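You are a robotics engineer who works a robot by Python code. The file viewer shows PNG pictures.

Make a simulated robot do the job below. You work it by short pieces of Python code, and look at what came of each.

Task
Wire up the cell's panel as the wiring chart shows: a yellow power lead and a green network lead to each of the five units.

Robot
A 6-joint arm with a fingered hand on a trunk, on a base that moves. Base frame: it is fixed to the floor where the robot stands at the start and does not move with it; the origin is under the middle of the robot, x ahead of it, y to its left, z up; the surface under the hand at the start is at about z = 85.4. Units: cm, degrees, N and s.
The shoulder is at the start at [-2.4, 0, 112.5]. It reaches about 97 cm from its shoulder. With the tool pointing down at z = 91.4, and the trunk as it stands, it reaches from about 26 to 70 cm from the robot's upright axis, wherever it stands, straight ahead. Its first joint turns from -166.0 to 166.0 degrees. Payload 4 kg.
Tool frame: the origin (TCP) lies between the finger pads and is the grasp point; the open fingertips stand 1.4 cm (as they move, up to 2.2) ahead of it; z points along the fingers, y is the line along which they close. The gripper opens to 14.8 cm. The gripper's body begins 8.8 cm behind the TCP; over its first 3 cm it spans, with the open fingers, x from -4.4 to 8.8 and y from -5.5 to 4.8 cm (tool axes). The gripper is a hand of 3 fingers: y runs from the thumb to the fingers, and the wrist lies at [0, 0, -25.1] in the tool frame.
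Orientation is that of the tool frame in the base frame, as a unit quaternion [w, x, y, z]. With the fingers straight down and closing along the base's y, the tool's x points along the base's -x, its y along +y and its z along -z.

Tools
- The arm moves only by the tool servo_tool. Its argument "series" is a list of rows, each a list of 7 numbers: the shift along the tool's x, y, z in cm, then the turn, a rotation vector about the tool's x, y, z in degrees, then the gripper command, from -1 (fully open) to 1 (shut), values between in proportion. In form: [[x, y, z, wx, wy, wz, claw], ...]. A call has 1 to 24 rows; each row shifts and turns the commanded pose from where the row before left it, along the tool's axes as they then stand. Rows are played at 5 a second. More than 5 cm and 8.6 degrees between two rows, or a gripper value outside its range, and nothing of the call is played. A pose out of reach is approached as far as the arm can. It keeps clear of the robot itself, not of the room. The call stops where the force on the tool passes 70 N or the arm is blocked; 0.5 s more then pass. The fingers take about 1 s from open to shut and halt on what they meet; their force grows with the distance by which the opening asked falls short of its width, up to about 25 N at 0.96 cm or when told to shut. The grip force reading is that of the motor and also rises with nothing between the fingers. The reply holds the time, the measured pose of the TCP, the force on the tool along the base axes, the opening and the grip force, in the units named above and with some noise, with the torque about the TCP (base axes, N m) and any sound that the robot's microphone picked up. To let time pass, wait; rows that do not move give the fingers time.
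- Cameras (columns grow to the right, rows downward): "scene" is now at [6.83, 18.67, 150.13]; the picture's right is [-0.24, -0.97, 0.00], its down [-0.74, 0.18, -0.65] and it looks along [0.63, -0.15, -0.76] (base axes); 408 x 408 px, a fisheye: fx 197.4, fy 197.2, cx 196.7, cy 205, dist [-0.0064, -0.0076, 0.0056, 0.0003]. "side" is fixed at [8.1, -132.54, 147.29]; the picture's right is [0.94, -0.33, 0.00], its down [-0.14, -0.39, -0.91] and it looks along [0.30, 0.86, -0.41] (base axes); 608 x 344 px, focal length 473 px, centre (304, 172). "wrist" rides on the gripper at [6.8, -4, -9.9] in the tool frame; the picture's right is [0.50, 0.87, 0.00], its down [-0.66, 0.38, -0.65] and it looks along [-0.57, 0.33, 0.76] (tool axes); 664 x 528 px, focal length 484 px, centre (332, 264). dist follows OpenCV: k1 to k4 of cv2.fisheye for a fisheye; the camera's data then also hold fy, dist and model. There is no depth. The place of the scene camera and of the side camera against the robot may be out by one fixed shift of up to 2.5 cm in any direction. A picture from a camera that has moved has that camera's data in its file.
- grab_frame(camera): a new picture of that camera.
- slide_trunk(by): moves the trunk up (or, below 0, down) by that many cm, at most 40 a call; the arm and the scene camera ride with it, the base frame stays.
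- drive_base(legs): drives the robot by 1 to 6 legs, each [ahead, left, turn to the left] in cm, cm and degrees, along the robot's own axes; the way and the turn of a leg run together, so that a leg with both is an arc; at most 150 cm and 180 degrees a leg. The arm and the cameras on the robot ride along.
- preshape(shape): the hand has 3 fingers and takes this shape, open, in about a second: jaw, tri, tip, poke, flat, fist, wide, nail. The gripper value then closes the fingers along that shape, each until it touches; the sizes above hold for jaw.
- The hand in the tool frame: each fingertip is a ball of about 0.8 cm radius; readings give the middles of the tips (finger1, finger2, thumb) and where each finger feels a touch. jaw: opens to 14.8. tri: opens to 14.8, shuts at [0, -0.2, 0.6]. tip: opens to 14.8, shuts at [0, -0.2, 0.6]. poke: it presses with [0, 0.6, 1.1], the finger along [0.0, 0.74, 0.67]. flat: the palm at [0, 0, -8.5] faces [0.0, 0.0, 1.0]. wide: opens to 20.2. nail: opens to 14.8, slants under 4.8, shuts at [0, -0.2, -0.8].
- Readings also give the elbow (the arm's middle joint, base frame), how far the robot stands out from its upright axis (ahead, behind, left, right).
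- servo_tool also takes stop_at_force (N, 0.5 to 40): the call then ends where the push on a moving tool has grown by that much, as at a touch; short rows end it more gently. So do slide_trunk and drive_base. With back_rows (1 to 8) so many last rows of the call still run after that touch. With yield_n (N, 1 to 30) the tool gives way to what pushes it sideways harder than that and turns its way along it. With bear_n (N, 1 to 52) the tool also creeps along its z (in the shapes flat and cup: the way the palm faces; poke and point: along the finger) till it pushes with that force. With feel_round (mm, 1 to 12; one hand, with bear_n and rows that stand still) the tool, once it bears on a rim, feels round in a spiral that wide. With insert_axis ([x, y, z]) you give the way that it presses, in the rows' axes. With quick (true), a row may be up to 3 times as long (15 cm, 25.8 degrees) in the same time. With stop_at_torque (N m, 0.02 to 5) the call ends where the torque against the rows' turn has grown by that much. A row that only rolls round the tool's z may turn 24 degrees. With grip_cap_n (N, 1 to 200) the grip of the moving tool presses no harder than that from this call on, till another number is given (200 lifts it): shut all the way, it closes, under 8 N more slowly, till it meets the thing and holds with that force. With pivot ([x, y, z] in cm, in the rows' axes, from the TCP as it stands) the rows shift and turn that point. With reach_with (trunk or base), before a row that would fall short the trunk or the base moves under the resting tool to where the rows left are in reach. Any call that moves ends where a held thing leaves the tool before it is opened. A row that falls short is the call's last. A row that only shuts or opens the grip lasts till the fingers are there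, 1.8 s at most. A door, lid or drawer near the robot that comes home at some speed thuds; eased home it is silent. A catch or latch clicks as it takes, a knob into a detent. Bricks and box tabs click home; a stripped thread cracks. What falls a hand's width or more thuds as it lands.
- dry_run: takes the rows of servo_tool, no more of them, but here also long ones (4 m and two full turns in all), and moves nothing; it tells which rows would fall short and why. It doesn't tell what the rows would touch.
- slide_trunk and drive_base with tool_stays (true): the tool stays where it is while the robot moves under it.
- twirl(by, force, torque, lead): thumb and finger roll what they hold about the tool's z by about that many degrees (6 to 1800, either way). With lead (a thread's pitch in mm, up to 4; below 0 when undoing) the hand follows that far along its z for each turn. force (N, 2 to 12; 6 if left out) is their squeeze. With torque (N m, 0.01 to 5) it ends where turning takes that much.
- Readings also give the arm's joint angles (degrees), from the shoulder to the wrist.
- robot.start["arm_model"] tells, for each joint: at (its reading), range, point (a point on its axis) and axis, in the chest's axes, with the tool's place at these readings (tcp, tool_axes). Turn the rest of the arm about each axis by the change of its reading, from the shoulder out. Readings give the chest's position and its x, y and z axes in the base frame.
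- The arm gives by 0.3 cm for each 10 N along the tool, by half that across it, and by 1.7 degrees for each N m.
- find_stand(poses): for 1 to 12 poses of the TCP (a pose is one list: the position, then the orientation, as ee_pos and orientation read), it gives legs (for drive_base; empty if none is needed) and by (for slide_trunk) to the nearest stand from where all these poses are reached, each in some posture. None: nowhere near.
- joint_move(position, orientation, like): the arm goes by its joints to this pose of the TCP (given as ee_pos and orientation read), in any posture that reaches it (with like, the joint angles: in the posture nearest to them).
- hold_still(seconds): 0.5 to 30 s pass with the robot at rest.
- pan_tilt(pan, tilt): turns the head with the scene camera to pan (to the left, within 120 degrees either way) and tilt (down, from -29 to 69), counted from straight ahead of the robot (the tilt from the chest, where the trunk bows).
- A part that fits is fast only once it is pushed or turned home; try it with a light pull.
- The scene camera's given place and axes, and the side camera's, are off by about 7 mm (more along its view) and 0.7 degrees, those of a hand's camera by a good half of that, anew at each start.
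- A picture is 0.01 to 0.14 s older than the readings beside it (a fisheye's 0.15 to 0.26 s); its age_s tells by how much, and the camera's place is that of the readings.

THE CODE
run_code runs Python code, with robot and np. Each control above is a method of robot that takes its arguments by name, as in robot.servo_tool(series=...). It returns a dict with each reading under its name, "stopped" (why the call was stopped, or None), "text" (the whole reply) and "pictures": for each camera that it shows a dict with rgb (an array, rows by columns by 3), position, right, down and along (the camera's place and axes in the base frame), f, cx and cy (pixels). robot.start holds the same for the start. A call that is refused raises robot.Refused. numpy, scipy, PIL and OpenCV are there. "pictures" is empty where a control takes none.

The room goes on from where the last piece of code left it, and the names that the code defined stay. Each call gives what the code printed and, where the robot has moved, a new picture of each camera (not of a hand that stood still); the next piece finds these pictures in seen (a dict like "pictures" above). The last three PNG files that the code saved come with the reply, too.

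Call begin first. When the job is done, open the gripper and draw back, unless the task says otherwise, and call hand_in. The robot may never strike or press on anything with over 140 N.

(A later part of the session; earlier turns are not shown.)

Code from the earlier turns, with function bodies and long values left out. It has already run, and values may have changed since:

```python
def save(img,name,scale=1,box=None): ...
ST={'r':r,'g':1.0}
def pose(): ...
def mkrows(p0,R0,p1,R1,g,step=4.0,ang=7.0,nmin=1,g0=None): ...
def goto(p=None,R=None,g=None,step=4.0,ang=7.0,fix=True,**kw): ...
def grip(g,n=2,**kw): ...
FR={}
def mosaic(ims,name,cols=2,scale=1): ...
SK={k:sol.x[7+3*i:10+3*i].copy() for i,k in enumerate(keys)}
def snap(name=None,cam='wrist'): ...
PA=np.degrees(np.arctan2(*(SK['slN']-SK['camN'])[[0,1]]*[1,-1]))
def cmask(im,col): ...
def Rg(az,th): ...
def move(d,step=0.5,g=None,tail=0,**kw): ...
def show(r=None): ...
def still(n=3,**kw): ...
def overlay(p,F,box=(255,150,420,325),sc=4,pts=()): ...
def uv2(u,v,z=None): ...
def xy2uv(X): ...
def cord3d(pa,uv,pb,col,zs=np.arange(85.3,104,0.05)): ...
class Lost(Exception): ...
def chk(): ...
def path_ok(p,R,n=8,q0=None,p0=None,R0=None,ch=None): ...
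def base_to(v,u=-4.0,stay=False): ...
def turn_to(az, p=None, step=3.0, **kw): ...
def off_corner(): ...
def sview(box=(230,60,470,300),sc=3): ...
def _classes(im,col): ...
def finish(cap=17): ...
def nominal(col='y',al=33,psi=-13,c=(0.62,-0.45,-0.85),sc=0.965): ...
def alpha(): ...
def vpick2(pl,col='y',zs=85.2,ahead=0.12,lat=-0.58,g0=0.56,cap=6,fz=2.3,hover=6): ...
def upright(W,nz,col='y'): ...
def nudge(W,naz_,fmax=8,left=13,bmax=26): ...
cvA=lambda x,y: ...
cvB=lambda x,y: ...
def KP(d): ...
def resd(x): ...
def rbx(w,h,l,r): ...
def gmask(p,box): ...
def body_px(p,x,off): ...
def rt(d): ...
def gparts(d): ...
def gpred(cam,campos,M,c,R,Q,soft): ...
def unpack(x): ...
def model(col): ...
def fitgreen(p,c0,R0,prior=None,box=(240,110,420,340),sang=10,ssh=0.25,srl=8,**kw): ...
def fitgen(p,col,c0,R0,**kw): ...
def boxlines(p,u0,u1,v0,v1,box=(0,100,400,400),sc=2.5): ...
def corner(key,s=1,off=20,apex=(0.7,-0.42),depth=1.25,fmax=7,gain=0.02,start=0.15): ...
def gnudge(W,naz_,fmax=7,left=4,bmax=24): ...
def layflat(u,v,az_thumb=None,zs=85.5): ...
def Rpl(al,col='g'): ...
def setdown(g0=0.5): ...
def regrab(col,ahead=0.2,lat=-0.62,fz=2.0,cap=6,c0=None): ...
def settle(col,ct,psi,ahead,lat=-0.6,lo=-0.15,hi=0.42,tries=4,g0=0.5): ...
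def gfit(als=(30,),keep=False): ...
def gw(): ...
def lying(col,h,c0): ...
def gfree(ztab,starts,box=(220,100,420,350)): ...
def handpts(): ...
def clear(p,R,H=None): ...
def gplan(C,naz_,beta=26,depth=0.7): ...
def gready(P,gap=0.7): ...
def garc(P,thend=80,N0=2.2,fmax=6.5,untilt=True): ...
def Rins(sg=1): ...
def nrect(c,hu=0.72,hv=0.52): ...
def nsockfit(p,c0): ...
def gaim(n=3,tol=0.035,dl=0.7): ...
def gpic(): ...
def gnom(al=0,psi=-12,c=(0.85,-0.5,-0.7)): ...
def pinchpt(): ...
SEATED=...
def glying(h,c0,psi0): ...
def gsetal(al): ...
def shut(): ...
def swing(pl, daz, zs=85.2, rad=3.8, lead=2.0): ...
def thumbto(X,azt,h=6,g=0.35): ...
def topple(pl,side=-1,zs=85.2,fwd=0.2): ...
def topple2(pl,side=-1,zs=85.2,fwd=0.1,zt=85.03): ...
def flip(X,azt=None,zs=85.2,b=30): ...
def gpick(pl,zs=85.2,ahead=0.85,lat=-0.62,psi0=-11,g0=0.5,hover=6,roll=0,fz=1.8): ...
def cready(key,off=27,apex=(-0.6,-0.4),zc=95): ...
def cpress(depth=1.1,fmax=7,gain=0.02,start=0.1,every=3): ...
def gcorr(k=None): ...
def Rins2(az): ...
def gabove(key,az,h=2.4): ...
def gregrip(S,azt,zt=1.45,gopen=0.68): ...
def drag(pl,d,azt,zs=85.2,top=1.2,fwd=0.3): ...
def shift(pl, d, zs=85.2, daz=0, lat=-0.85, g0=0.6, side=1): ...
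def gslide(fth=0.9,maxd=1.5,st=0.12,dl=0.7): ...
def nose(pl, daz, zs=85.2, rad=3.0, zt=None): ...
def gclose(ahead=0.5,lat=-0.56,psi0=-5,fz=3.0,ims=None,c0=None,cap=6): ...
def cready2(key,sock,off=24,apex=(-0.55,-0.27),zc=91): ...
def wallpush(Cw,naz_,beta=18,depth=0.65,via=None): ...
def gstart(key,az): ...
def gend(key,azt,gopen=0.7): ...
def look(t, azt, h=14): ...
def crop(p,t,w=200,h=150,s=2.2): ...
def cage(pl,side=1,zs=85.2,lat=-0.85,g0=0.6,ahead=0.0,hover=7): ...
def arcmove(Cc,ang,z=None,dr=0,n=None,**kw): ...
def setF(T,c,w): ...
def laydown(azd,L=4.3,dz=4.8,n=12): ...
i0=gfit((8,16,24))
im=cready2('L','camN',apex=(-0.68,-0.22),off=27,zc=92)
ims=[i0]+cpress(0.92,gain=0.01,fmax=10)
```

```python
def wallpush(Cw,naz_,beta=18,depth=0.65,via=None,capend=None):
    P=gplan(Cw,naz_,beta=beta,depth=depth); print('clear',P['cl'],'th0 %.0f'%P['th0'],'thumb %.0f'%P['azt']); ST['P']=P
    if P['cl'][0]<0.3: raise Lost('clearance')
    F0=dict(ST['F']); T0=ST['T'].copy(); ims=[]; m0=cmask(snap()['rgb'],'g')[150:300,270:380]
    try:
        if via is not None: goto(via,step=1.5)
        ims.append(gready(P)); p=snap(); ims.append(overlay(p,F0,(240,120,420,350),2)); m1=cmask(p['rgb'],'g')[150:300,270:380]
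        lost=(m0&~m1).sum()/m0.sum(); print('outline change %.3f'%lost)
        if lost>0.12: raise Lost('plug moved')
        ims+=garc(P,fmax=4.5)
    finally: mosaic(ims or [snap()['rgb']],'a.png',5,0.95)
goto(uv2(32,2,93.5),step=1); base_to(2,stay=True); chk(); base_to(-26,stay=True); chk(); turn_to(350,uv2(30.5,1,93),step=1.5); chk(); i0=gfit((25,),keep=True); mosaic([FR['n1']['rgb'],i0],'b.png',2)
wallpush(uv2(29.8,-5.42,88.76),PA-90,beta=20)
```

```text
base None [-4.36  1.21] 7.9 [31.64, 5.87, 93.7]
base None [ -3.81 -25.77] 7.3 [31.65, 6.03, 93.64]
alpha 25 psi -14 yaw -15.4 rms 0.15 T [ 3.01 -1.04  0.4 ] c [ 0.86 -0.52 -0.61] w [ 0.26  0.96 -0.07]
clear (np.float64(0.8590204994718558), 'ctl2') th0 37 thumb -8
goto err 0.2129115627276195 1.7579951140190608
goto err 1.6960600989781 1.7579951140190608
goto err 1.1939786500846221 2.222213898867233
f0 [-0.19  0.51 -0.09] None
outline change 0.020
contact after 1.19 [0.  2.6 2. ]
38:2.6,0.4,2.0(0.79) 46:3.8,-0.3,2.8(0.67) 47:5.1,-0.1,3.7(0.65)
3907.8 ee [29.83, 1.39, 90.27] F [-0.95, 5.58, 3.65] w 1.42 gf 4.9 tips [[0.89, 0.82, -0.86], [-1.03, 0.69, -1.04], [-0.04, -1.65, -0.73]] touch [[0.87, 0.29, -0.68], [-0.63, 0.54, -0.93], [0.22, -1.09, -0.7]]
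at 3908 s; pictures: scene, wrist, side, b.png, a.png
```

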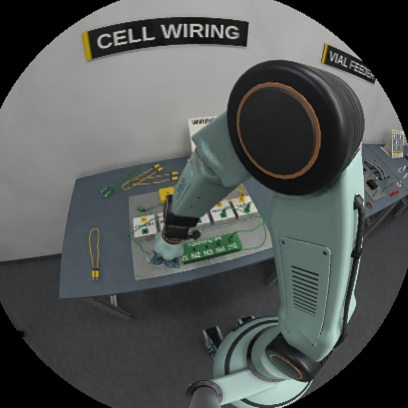

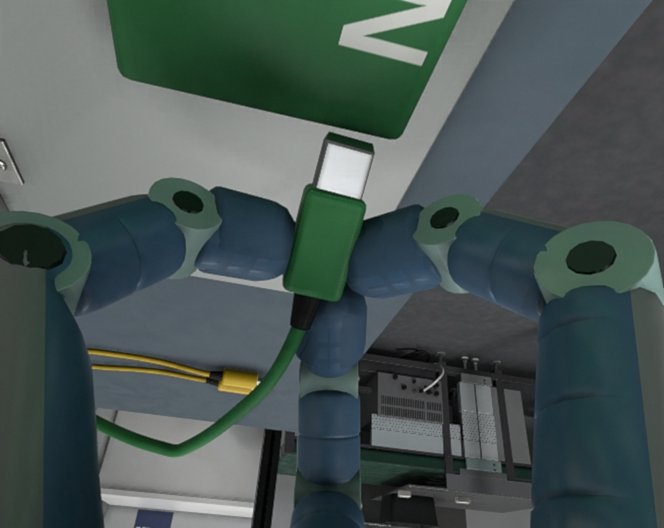

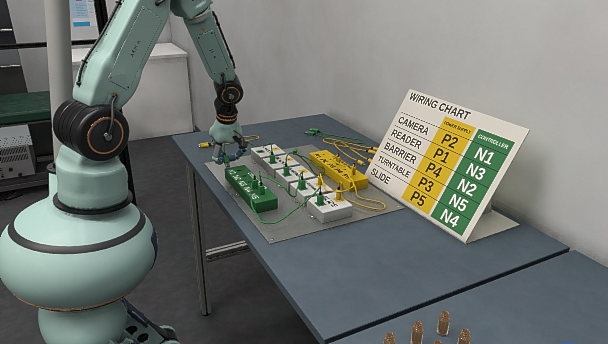

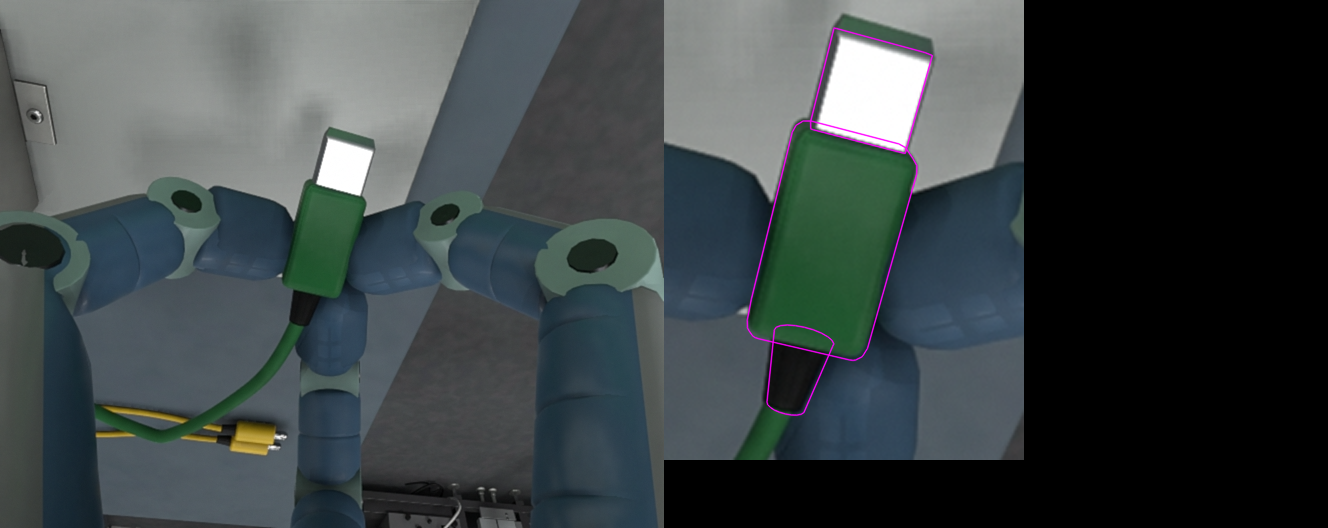

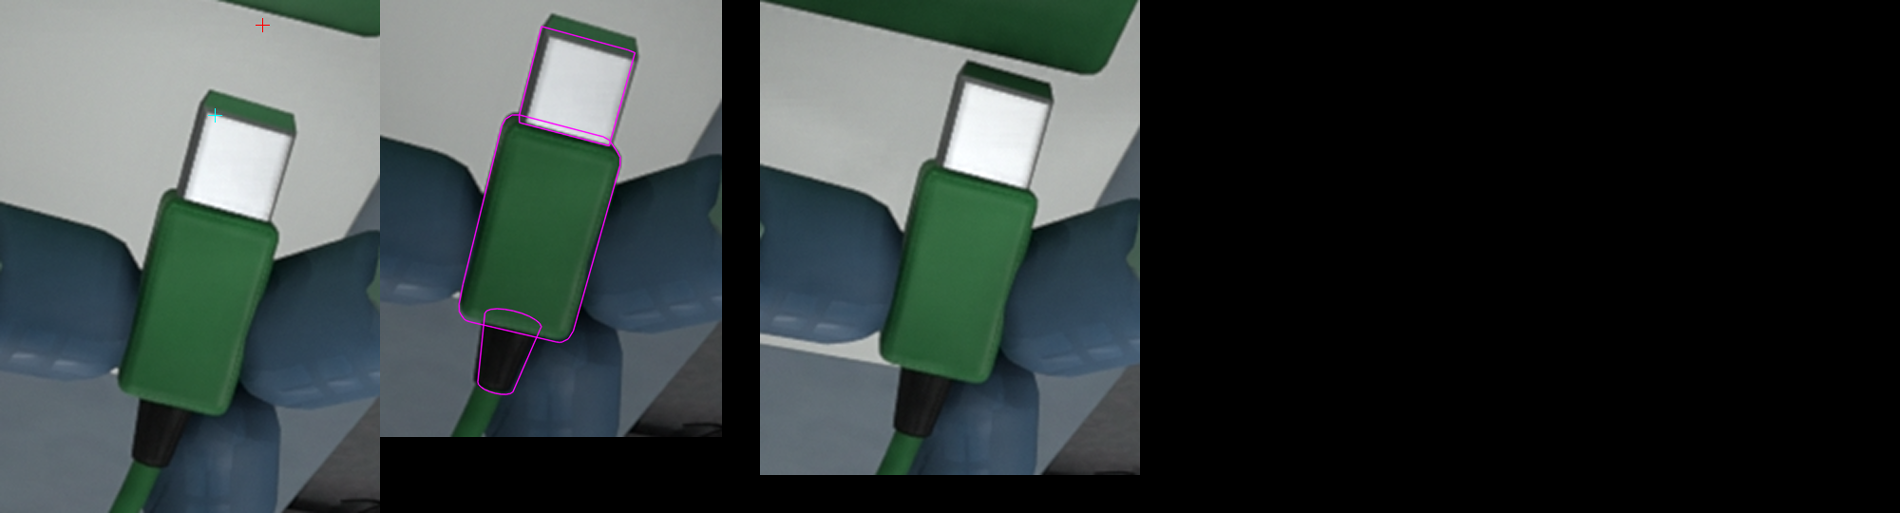

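```python
print(ST['r']['text']); P=ST['P']; move(-P['n']*0.8,0.3,tail=2); print(ST['r']['text']); move([0,0,2.5],0.6,tail=2); chk(); show(); save(gfit((25,18)),'a.png')
p0,R0=pose(); R=P['RB'](P['beta']); p=P['GP'](P['th0'])-P['n']*0.7-R@P['G']; print(robot.dry_run(series=mkrows(p0,R0,p,R,1.0,step=1))['text'])
```

```text
time: 3907.8
ee_pos: [29.83, 1.39, 90.27]
orientation: [0.078, -0.648, 0.747, 0.126]
contact_force: [-0.6, 5.4, 3.8]
mean force: [-0.95, 5.58, 3.65]
torque: [0.01, -0.02, 0.03]
grip_width: 1.42
gripper_force: 4.9
shape: nail
fingertips: [[0.89, 0.82, -0.86], [-1.03, 0.69, -1.04], [-0.04, -1.65, -0.73]]
touch: [[0.87, 0.29, -0.68], [-0.63, 0.54, -0.93], [0.22, -1.09, -0.7]]
joint angles: [-23.9, 21.6, 0.0, 126.1, 34.7, 22.9, -172.8]
elbow: [16.31, -16.69, 143.68]
joints allow a turn about the tool's z of: [350.0, 0.0]
trunk travel left (down, up): [-27.7, 4.0]
robot x, y, heading: [-0.35, -26.06, 7.3]
stands out: [40.5, 27.7, 35.1, 26.0]
chest position: [-5.9, -26.58, 113.04]
chest axes: [[0.9834, 0.1266, -0.1301], [-0.1278, 0.9918, -0.0004], [0.129, 0.0171, 0.9915]]
head pan, tilt: [-13.9, 50.0]
time: 3908.9
ee_pos: [29.86, 1.94, 90.22]
orientation: [0.077, -0.648, 0.747, 0.126]
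contact_force: [-0.3, -0.1, -0.3]
mean force: [0.03, 0.08, -0.27]
torque: [0.02, 0.03, 0.01]
grip_width: 1.34
gripper_force: 3.1
shape: nail
fingertips: [[1.06, 0.93, -0.84], [-0.99, 0.64, -0.85], [-0.04, -1.65, -0.73]]
touch: [[0.82, 0.28, -0.8], [-0.62, 0.35, -0.9], [0.19, -1.1, -0.8]]
joint angles: [-24.7, 22.0, 0.0, 125.5, 34.3, 22.8, -171.6]
elbow: [16.25, -15.96, 143.62]
joints allow a turn about the tool's z of: [340.0, 0.0]
trunk travel left (down, up): [-27.7, 4.0]
robot x, y, heading: [-0.35, -26.06, 7.3]
stands out: [40.6, 27.7, 35.0, 26.0]
chest position: [-5.87, -26.63, 113.04]
chest axes: [[0.9834, 0.1266, -0.1303], [-0.1277, 0.9918, 0.0], [0.1292, 0.0166, 0.9915]]
head pan, tilt: [-13.9, 50.0]
3911.0 ee [29.77, 1.96, 92.71] F [0.01, -0.21, -0.06] w 1.34 gf 3.8 tips [[1.06, 0.93, -0.84], [-0.99, 0.64, -0.85], [-0.04, -1.65, -0.73]] touch [[0.82, 0.35, -0.86], [-0.59, 0.33, -0.95], [0.09, -1.09, -0.86]]
alpha 24 psi -13 yaw -14.5 rms 0.17 T [ 3.02 -0.95  0.38] c [ 0.85 -0.45 -0.61] w [ 0.25  0.97 -0.06]
would fall short: row 3 (row 3: joint 6 at its end (1 is at the shoulder); short by 1.0 cm and 2.0 degrees; another posture of the arm reaches the last pose; with reach_with the robot looks for a place from which the rows are in reach)
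fingertips at the last pose, as now bent (base frame): [[28.5, 1.3, 89.9], [29.0, 3.1, 90.5], [31.2, 1.9, 89.9]]
at 3911 s; pictures: scene, wrist, side, a.png
```

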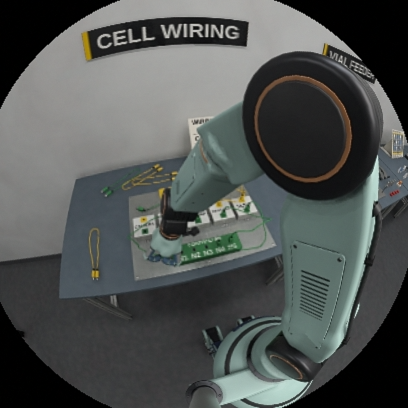

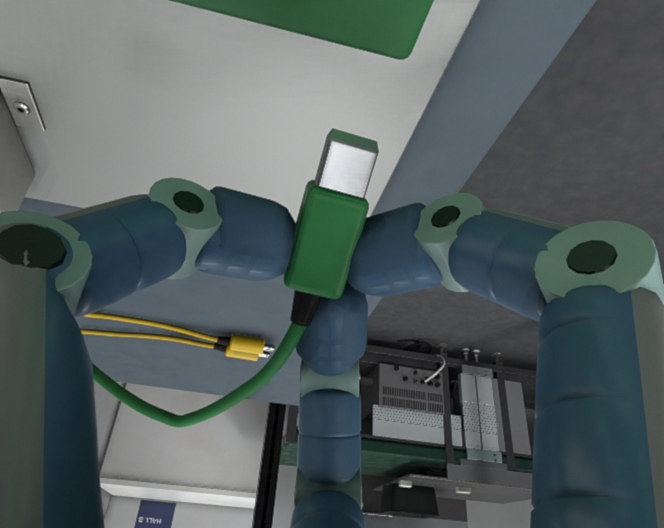

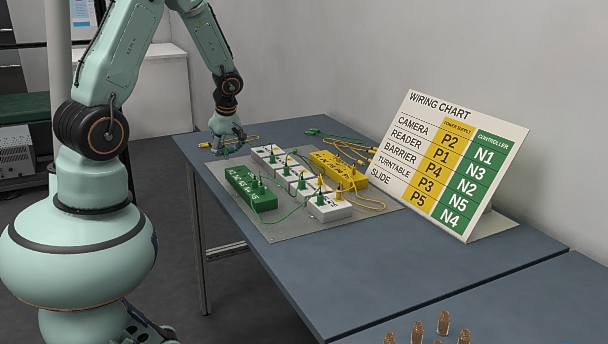

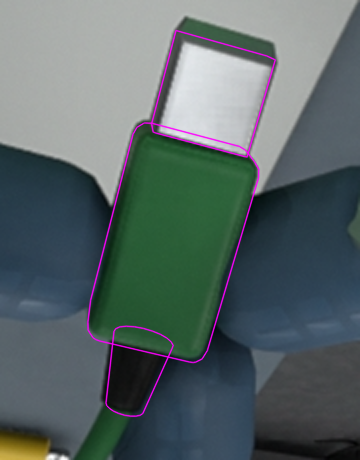

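```python
grip(1.0,2,grip_cap_n=5); goto(uv2(30.5,0,93.5),Rg(345,0),step=1,ang=4); base_to(-40,stay=True); chk(); gfit((25,),keep=True)
P=gplan(uv2(29.8,-5.42,88.76),PA-90,beta=20,depth=0.65); R=P['RB'](20); ms=[path_ok(P['GP'](t)-R@P['G'],R,n=4) for t in (P['th0'],82)]; print(ms)
if min(m[0] for m in ms)>6: wallpush(uv2(29.8,-5.42,88.76),PA-90,beta=20)
```

```text
base None [ -3.67 -39.7 ] 7.5 [30.25, 4.04, 93.4]
alpha 23 psi -14 yaw -15.1 rms 0.15 T [ 3.03 -0.98  0.35] c [ 0.86 -0.46 -0.62] w [ 0.26  0.96 -0.06]
[(np.float64(16.02715698761893), array([ -38.95,   30.66,    0.  ,  112.84,   31.77,   21.03, -155.56]), np.float64(20.780040676780175)), (np.float64(14.44764341042773), array([ -37.17,   27.99,    0.  ,  115.19,   32.2 ,   21.87, -157.55]), np.float64(21.097753081353943))]
clear (np.float64(0.8309817711099201), 'ctl2') th0 36 thumb -7
f0 [ 0.23 -0.19 -0.33] None
outline change 0.017
contact after 0.80 [-0.3  1.1 -0.2]
37:1.2,-0.2,-0.2(0.01) 38:1.4,0.1,-0.2(0.10) 42:2.1,0.1,0.4(0.03) 44:2.2,0.2,0.4(0.17) 52:1.9,0.2,0.2(-0.15) 52:1.4,0.2,-0.0(-0.04) 55:1.7,-0.5,0.0(0.28) 58:2.2,-0.0,0.6(0.08) 62:1.5,-0.2,0.4(0.06) 63:1.7,-0.3,0.1(0.10) 68:1.5,-0.0,0.4(0.08) 72:0.8,-0.6,0.4(0.06) 75:1.0,-0.3,0.2(0.10) 78:0.6,-0.5,0.8(-0.02) 82:1.2,0.3,0.3(0.10)
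3941.8 ee [30.01, -0.32, 90.5] F [0.33, 1.08, -0.07] w 1.13 gf 4.9 tips [[0.96, 0.88, -0.76], [-0.82, 0.57, -0.96], [-0.08, -1.63, -0.68]] touch [[0.8, 0.29, -0.7], [-0.13, 0.39, -1.06], [0.34, -1.12, -0.49]]
16:1.2,0.4,0.2 12:1.6,0.0,0.0 8:1.2,0.0,0.0 4:1.3,-0.0,0.4 0:1.5,-0.5,0.7
3951.6 ee [29.85, 0.55, 92.94] F [-0.15, -0.04, -0.01] w 1.09 gf 4.8 tips [[1.01, 0.86, -0.83], [-0.8, 0.4, -1.0], [-0.08, -1.63, -0.68]] touch [[0.88, 0.3, -0.64], [-0.07, 0.13, -1.09], [0.19, -1.15, -0.58]]
alpha 59 psi -22 yaw -22.2 rms 0.38 T [ 1.5  -0.68  2.86] c [ 0.33 -0.21  0.78] w [ 0.38  0.93 -0.  ]
at 3952 s; pictures: scene, wrist, side, a.png
```

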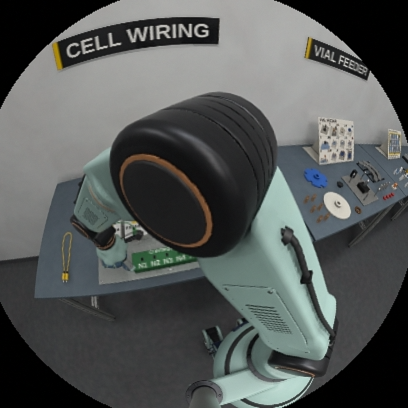

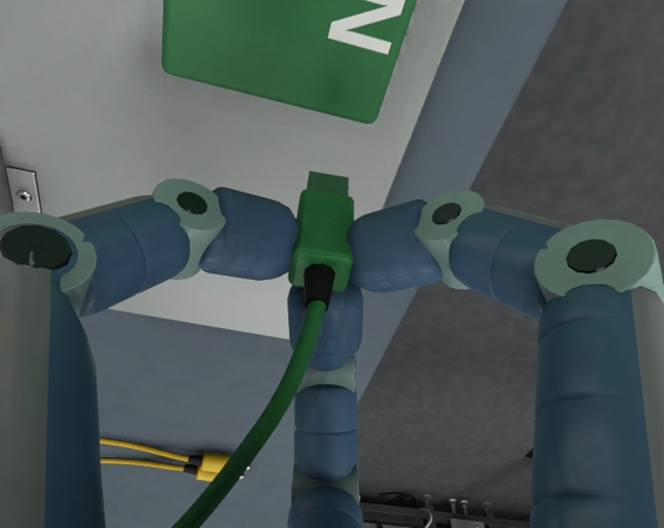

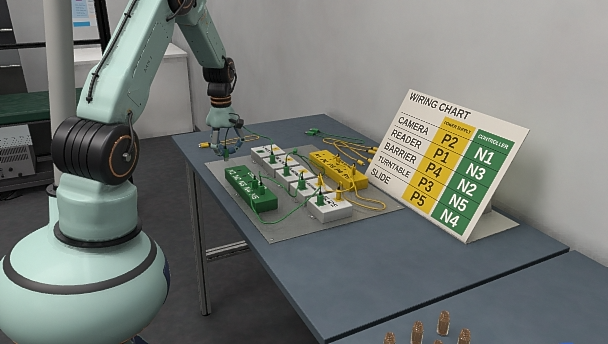

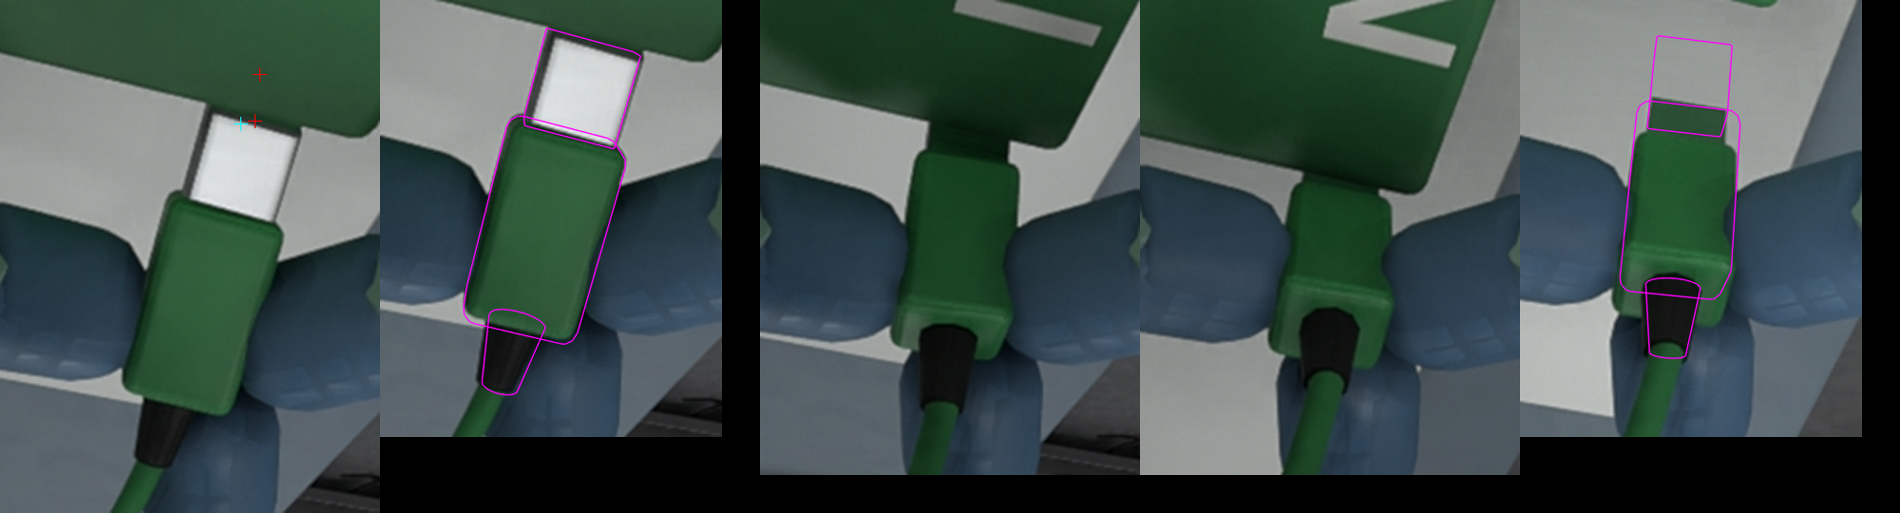

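```python
goto(uv2(38.5,4,95),step=1.2); chk(); still(2); im=gfit((72,85)); mosaic([im,FR['n1']['rgb'],sview((180,90,320,200),4)],'a.png',3); show()
gcorr(); R,azt=Rins2(-15); T=ST['T']; print(azt,np.degrees(np.arccos(-R[2,2])),clear(SK['N3']-R@T-[0,0,0.7],R))
print(path_ok(SK['N3']-R@T+[0,0,3],R,n=6)); print(path_ok(SK['N3']+[0,0,1],Rg(PA-7,0),n=6))
```

```text
alpha 82 psi -11 yaw -19.9 rms 0.13 T [ 0.6  -0.29  2.67] c [ 0.28 -0.22  0.26] w [ 0.34  0.94 -0.02]
3954.5 ee [37.63, 9.16, 94.9] F [-0.01, -0.22, -0.15] w 1.13 gf 5.4 tips [[1.01, 0.86, -0.83], [-0.8, 0.45, -1.01], [-0.08, -1.63, -0.68]] touch [[0.76, 0.36, -0.6], [-0.13, 0.17, -1.07], [0.13, -1.11, -0.59]]
k 0.970 [ 0.81 -0.39  2.3 ]
-12.268620712047301 7.831122445857274 (np.float64(1.534375675613245), 'ctl18')
(np.float64(25.71041255651352), array([ -27.44,   18.45,    0.  ,  119.68,    5.64,   30.71, -137.66]), np.float64(10.546867264402238))
(np.float64(26.38065312403176), array([ -29.96,   25.64,    0.  ,  116.68,   -7.19,   31.38, -137.14]), np.float64(9.70291139676344))
at 3955 s; pictures: scene, wrist, side, a.png
```

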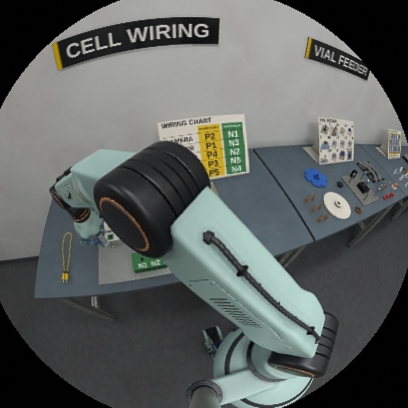

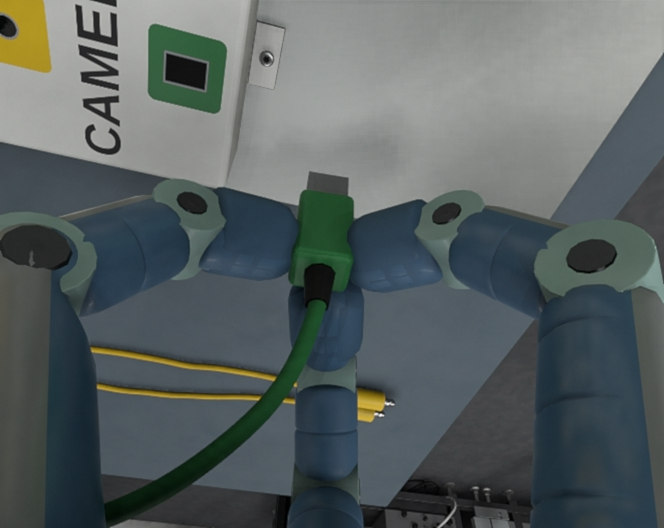

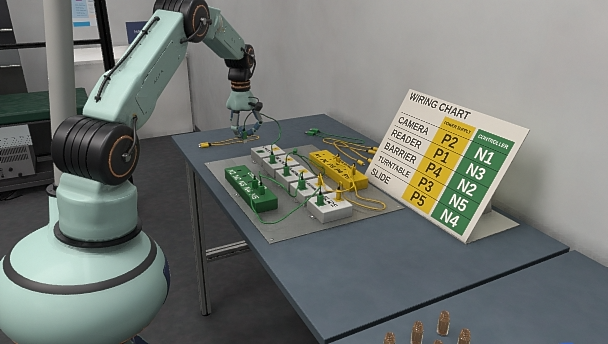

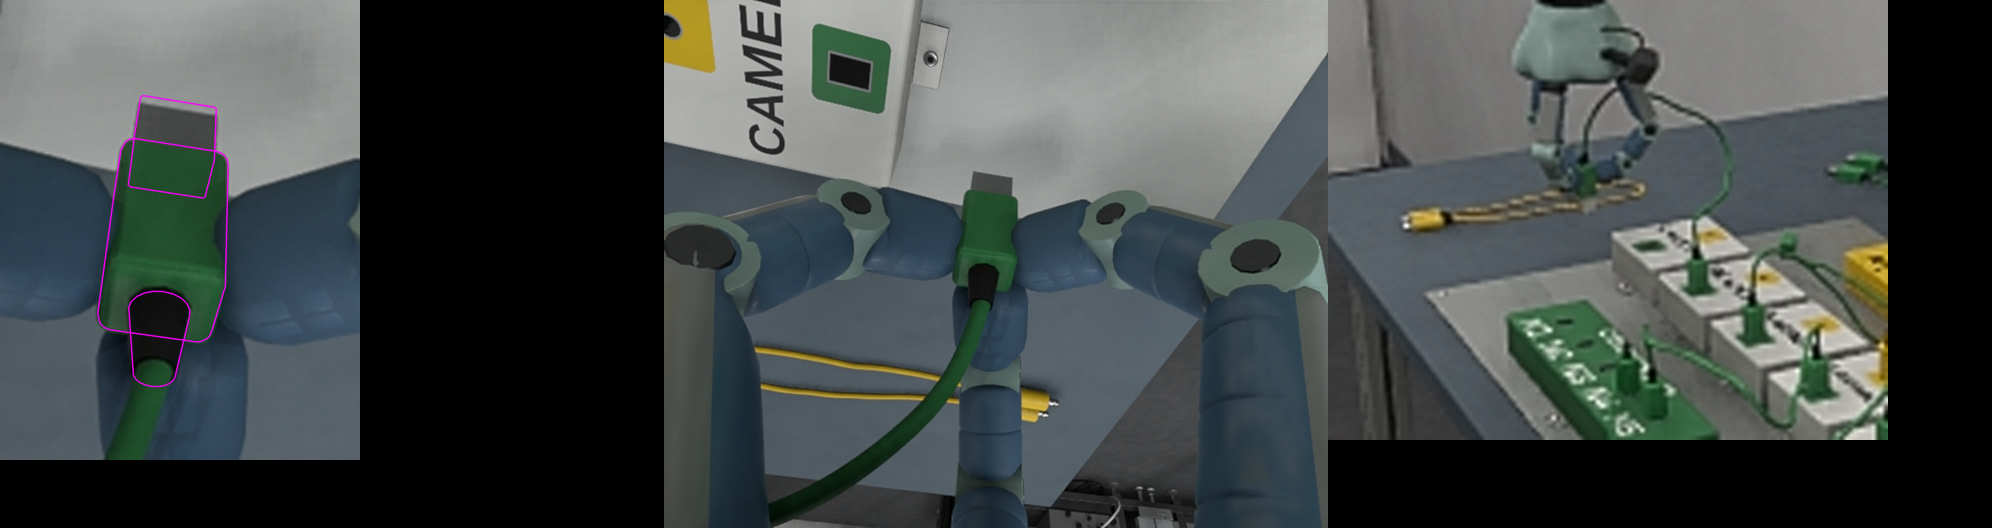

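```python
goto(uv2(31,-4,95.5),step=1.2); goto(uv2(31.5,-15,95.5),Rg(-12,0),step=1.2); chk(); gstart('N3',-15)
```

```text
k 0.974 [ 0.78 -0.38  2.35]
thumb -12 tilt 8 (np.float64(0.5803052300037563), 'ctl18')
socket off [-0.08 -0.03  0.  ]
aim err [0.09 0.08] fit 0.08
aim err [-0.01  0.09] fit 0.08
aim err [ 0.07 -0.  ] fit 0.08
aim err [-0.03  0.  ] fit 0.08
0.27 [0.  0.1 0.3]; 0.17 [-0.1 -0.2  0.2]; 0.05 [ 0.2  0.2 -0.3]; -0.05 [ 0.1 -0.6  0.9]
-0.03 [ 0.5 -0.2  1.8]; -0.16 [ 0.6 -0.1  2.7]; -0.27 [0.6 0.1 3.6]
3977.4 ee [34.06, -12.86, 90.93] F [0.47, 0.1, 3.43] w 1.07 gf 4.6 tips [[1.03, 0.86, -0.76], [-0.84, 0.53, -1.01], [0.08, -1.6, -0.65]] touch [[0.76, 0.27, -0.51], [-0.11, 0.34, -1.04], [0.26, -1.08, -0.43]]
-0.52 [ 0.1 -1.9  3.3]; -0.49 [-0.8 -1.   2.7]; -0.57 [-0.2  0.   4.3]; -0.59 [ 0.  -0.   6.1]; -0.52 [0.4 0.7 8.3]
3982.6 ee [34.14, -12.95, 90.68] F [0.32, 0.71, 8.06] w 1.11 gf 9.8 tips [[1.02, 0.93, -0.85], [-0.71, 0.42, -1.09], [0.0, -1.57, -0.85]] touch [[0.8, 0.44, -0.34], [-0.03, 0.33, -1.12], [0.4, -1.09, -0.27]]
at 3983 s; pictures: scene, wrist, side, a.png
```

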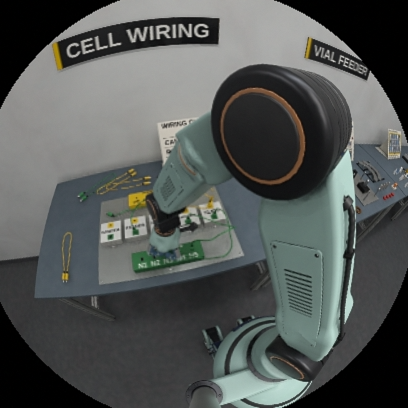

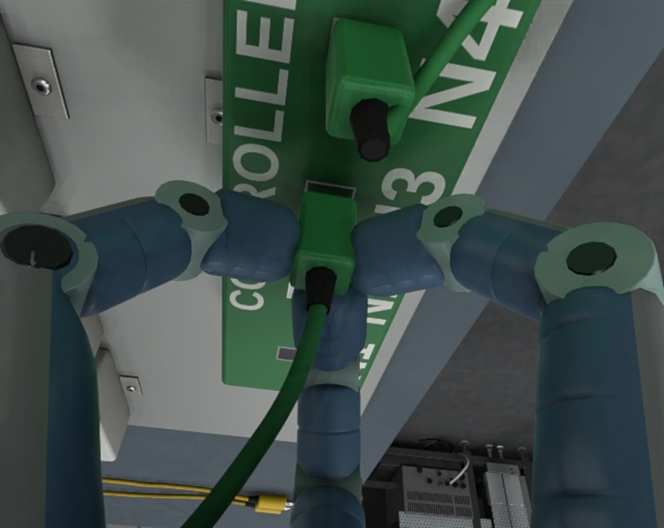

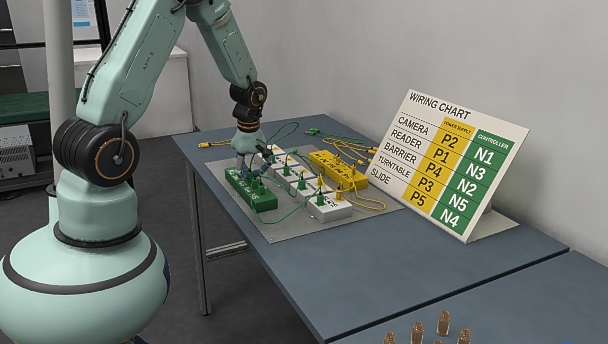

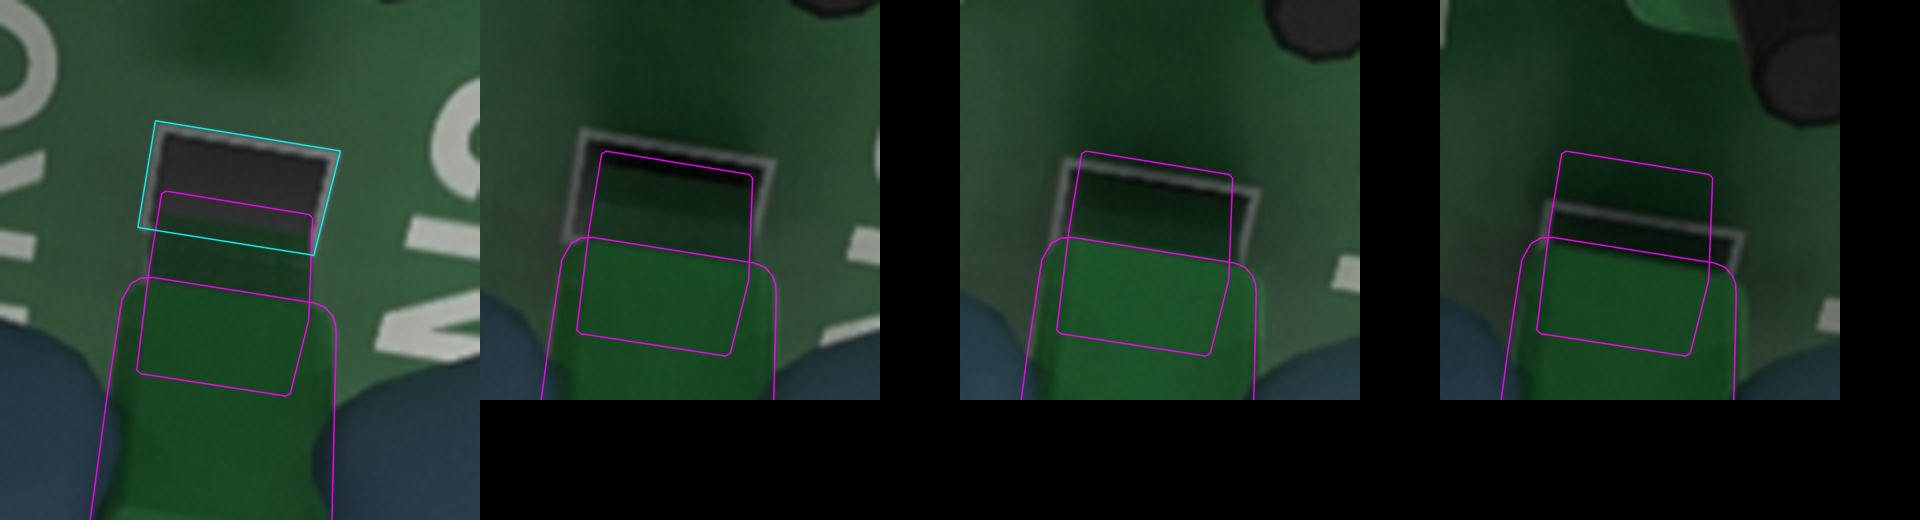

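```python
gend('N3',PA-7); print(SEATED)
```

```text
3990.9 ee [34.27, -13.42, 90.31] F [0.05, -0.43, 0.3] w 1.36 gf 5.1 tips [[1.3, 0.77, -0.8], [-1.02, 0.64, -0.85], [0.03, -1.46, -0.8]] touch [[0.86, 0.46, -0.77], [-0.45, 0.56, -0.62], [0.11, -0.91, -0.73]]
centre (array([ 0.18, -0.07]), np.float64(1.397686034308112))
1.45 [-0.7  0.6  2.6] d0.1; 1.36 [-0.   0.4  5.4] d0.1; 1.37 [0.1 0.3 6.6] d0.1; 1.15 [-0.9  0.   9. ] d0.1; 1.10 [-0.7 -0.   9.6] d0.1; 1.12 [-0.9  0.2 11.4] d0.1; 0.90 [-0.3  0.1  9.4] d0.1; 0.74 [-0.4 -0.   9.3] d0.1['heard: snap']; 0.70 [-0.   0.1 11.5] d0.1; 0.75 [ 2.  -0.9 14.8] d0.1
4001.8 ee [34.15, -13.41, 89.51] F [1.97, -0.89, 14.84] w 1.38 gf 16.3 tips [[1.28, 0.77, -0.93], [-1.12, 0.6, -0.94], [0.05, -1.42, -0.85]] touch [[0.79, 0.6, -0.55], [-0.43, 0.67, -0.35], [0.29, -0.85, -0.57]]
snap True
pull 0.98 [ 0.98  1.73 -2.43]
4016.1 ee [34.24, -13.35, 96.54] F [-0.19, -0.22, 0.04] w 2.54 gf 0.0 tips [[1.88, 1.01, -0.75], [-1.91, 0.95, -0.89], [0.06, -2.14, -0.81]] touch None
pull ok True
['slP', 'P5', 'ttP', 'P3', 'ttN', 'N5', 'slN', 'N4', 'rdN', 'baN', 'N3']
at 4019 s; pictures: scene, wrist, side, b.png
```

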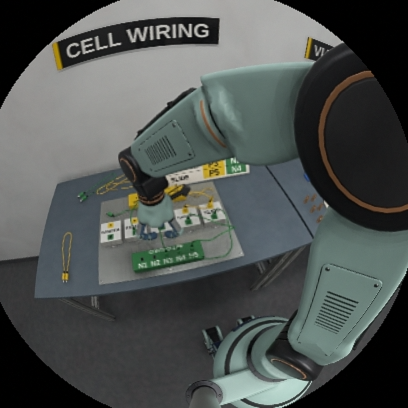

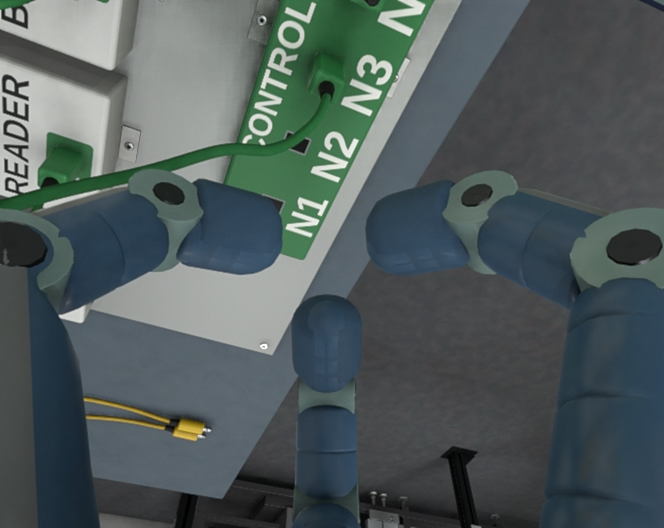

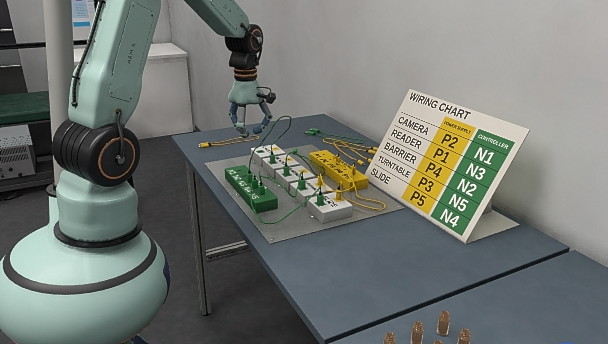

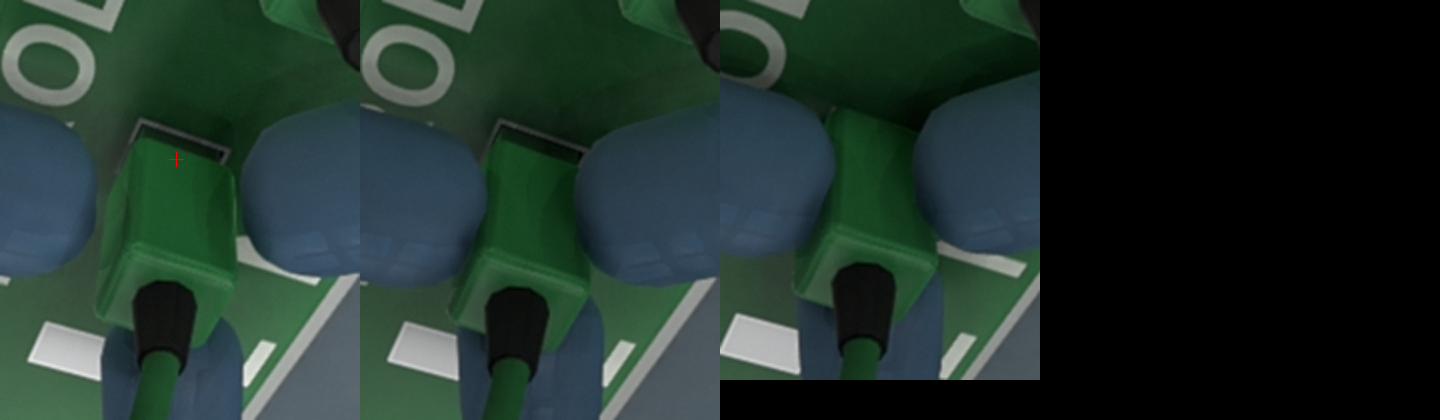

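```python
i0=sview((210,70,340,210),5); move([0,0,6],1.2,tail=2,stop_at_force=3); grip(0.0,4); show(); i1=sview((210,70,340,210),5); mosaic([i0,i1],'b.png',2)
turn_to(300,uv2(40,-10,110)); p=look(uv2(43,-7,90),270,h=20); FR['v1']=p; p2=look(uv2(43,-7,90),200,h=20); FR['v2']=p2; mosaic([p['rgb'],p2['rgb']],'a.png',2,1.45)
```

```text
4024.1 ee [34.13, -13.61, 109.34] F [-0.18, 0.09, -0.03] w 7.26 gf 0.0 tips [[3.91, 2.34, 0.61], [-3.82, 2.3, 0.57], [-0.01, -4.41, 0.61]] touch None
goto err 0.32828853127543034 0.578901126557912
at 4031 s; pictures: scene, wrist, side, b.png, a.png
```

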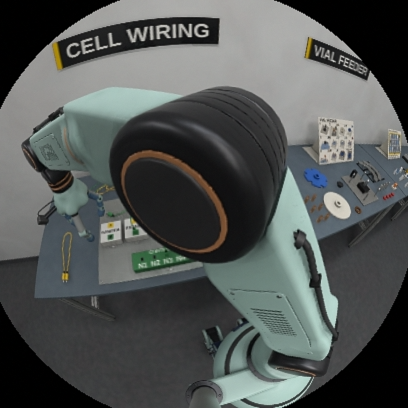

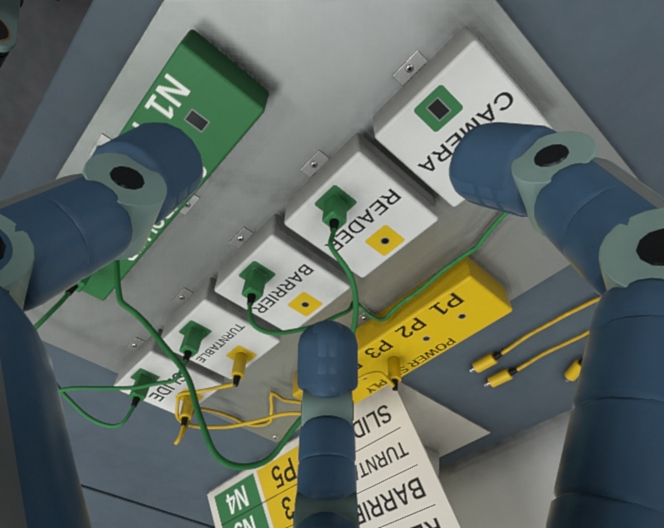

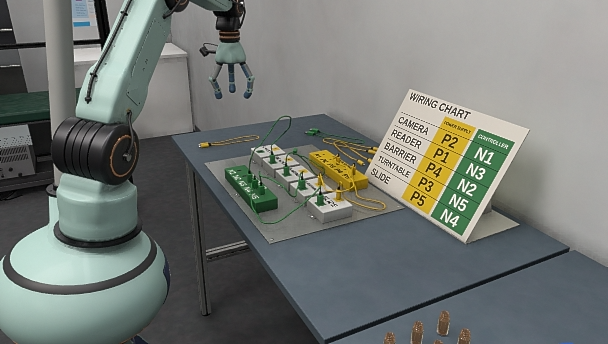

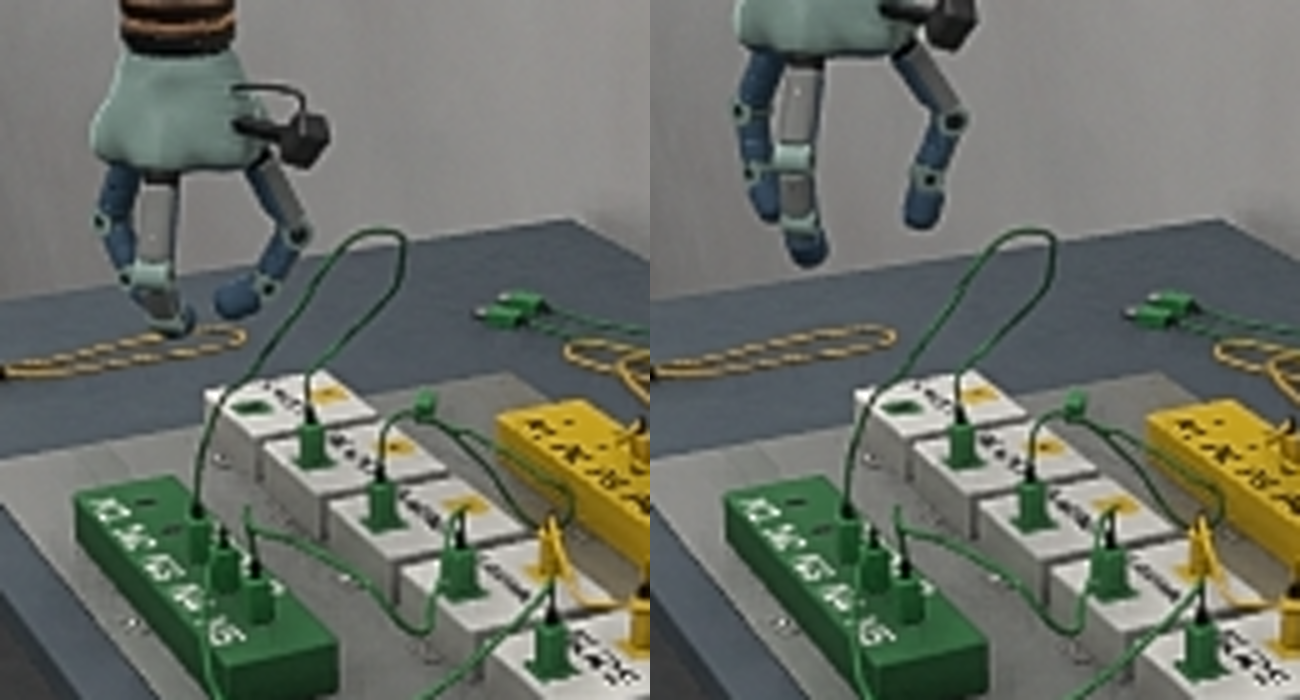

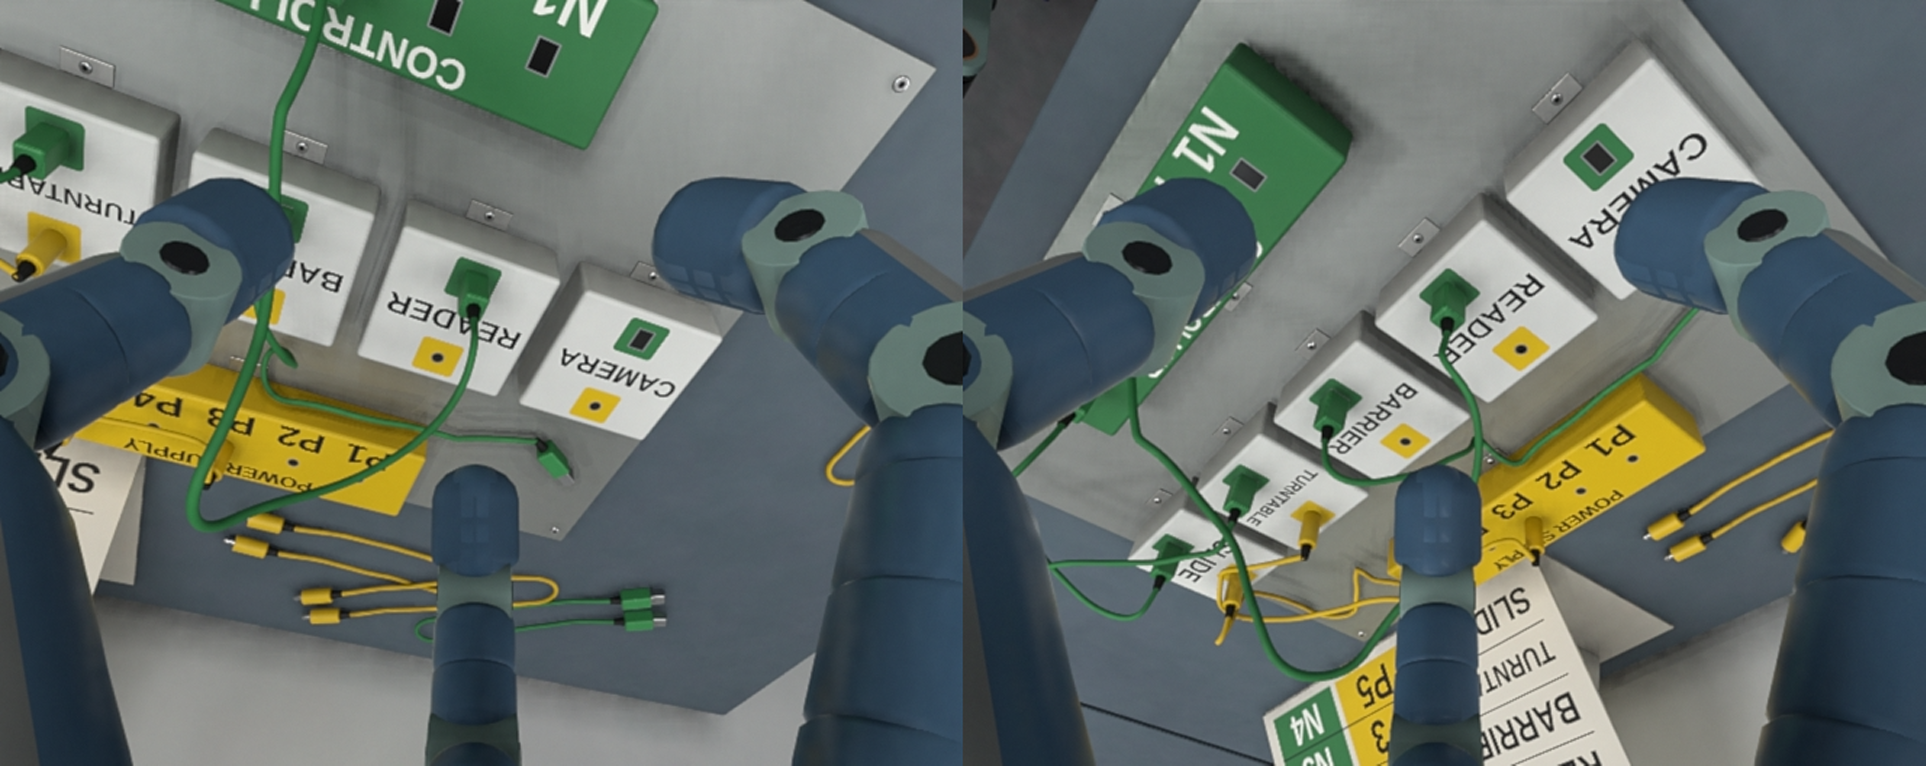

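```python
pa,pb=FR['v1'],FR['v2']
def trace(p,col,pts):
    m=cmask(p['rgb'],col); out=[]
    for (x,y) in pts:
        ys,xs=np.nonzero(m[max(0,y-7):y+8,max(0,x-7):x+8]); out.append((x-7+xs.mean(),y-7+ys.mean()) if len(xs) else (x,y))
    return out
for uv in trace(pa,'g',[(210,35),(193,75),(189,115),(178,230),(160,275),(143,320),(135,350),(150,361),(190,349),(230,336),(265,320),(297,295),(318,262),(327,230)]):
    print(np.round(uv),[(np.round(xy2uv(np.array(X)),1).tolist(),X[2],float(l)) for X,l in cord3d(pa,uv,pb,'g',zs=np.arange(91,110,0.05))])
```

```text
[212.  35.] [([34.3, -17.9], 92.19, 0.75), ([34.2, -17.9], 92.7, 0.0), ([34.1, -17.9], 92.85, 0.0), ([32.6, -17.4], 97.02, 4.45), ([30.9, -16.9], 102.03, 1.1), ([30.6, -16.8], 102.8, 0.1)]
[194.  75.] [([34.1, -17.7], 98.3, 0.4)]
[190. 115.] [([35.7, -17.4], 99.05, 0.3)]
[180. 230.] [([46.9, -17.0], 93.8, 0.9), ([46.3, -17.0], 94.42, 0.05), ([39.5, -16.4], 102.5, 0.2), ([36.6, -16.1], 105.8, 0.2), ([35.5, -16.0], 107.1, 0.2)]
[162. 275.] [([40.7, -16.5], 104.3, 0.3)]
[141. 320.] [([42.2, -16.8], 105.77, 0.25)]
[133. 350.] [([46.9, -17.1], 104.02, 0.45), ([43.9, -16.8], 106.15, 0.6)]
[150. 362.] [([44.8, -16.0], 105.92, 1.85)]
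[190. 347.] [([46.4, -14.3], 103.42, 0.45), ([41.3, -14.5], 107.3, 0.2)]
[230. 335.] [([39.8, -13.2], 107.37, 0.15)]
[265. 319.] [([38.7, -12.1], 107.12, 0.15)]
[298. 296.] [([46.4, -8.6], 97.37, 0.55), ([45.5, -8.8], 98.31, 0.6), ([45.0, -9.0], 98.75, 0.0), ([44.9, -9.0], 98.9, 0.0), ([44.7, -9.1], 99.15, 0.2), ([37.5, -11.2], 106.55, 0.1), ([35.1, -11.9], 109.05, 0.4)]
[319. 262.] [([44.6, -7.7], 95.52, 0.35), ([39.2, -9.7], 102.15, 0.2), ([36.9, -10.5], 104.97, 0.25), ([36.2, -10.7], 105.75, 0.2), ([35.2, -11.1], 107.07, 0.45), ([34.6, -11.3], 107.77, 0.05), ([33.4, -11.8], 109.17, 0.05)]
[327. 230.] [([43.3, -7.8], 93.62, 0.35), ([39.1, -9.4], 99.47, 2.05), ([35.2, -10.9], 105.05, 0.2), ([32.7, -11.8], 108.52, 0.45)]
at 4031 s; pictures: none, as the robot has not moved
```

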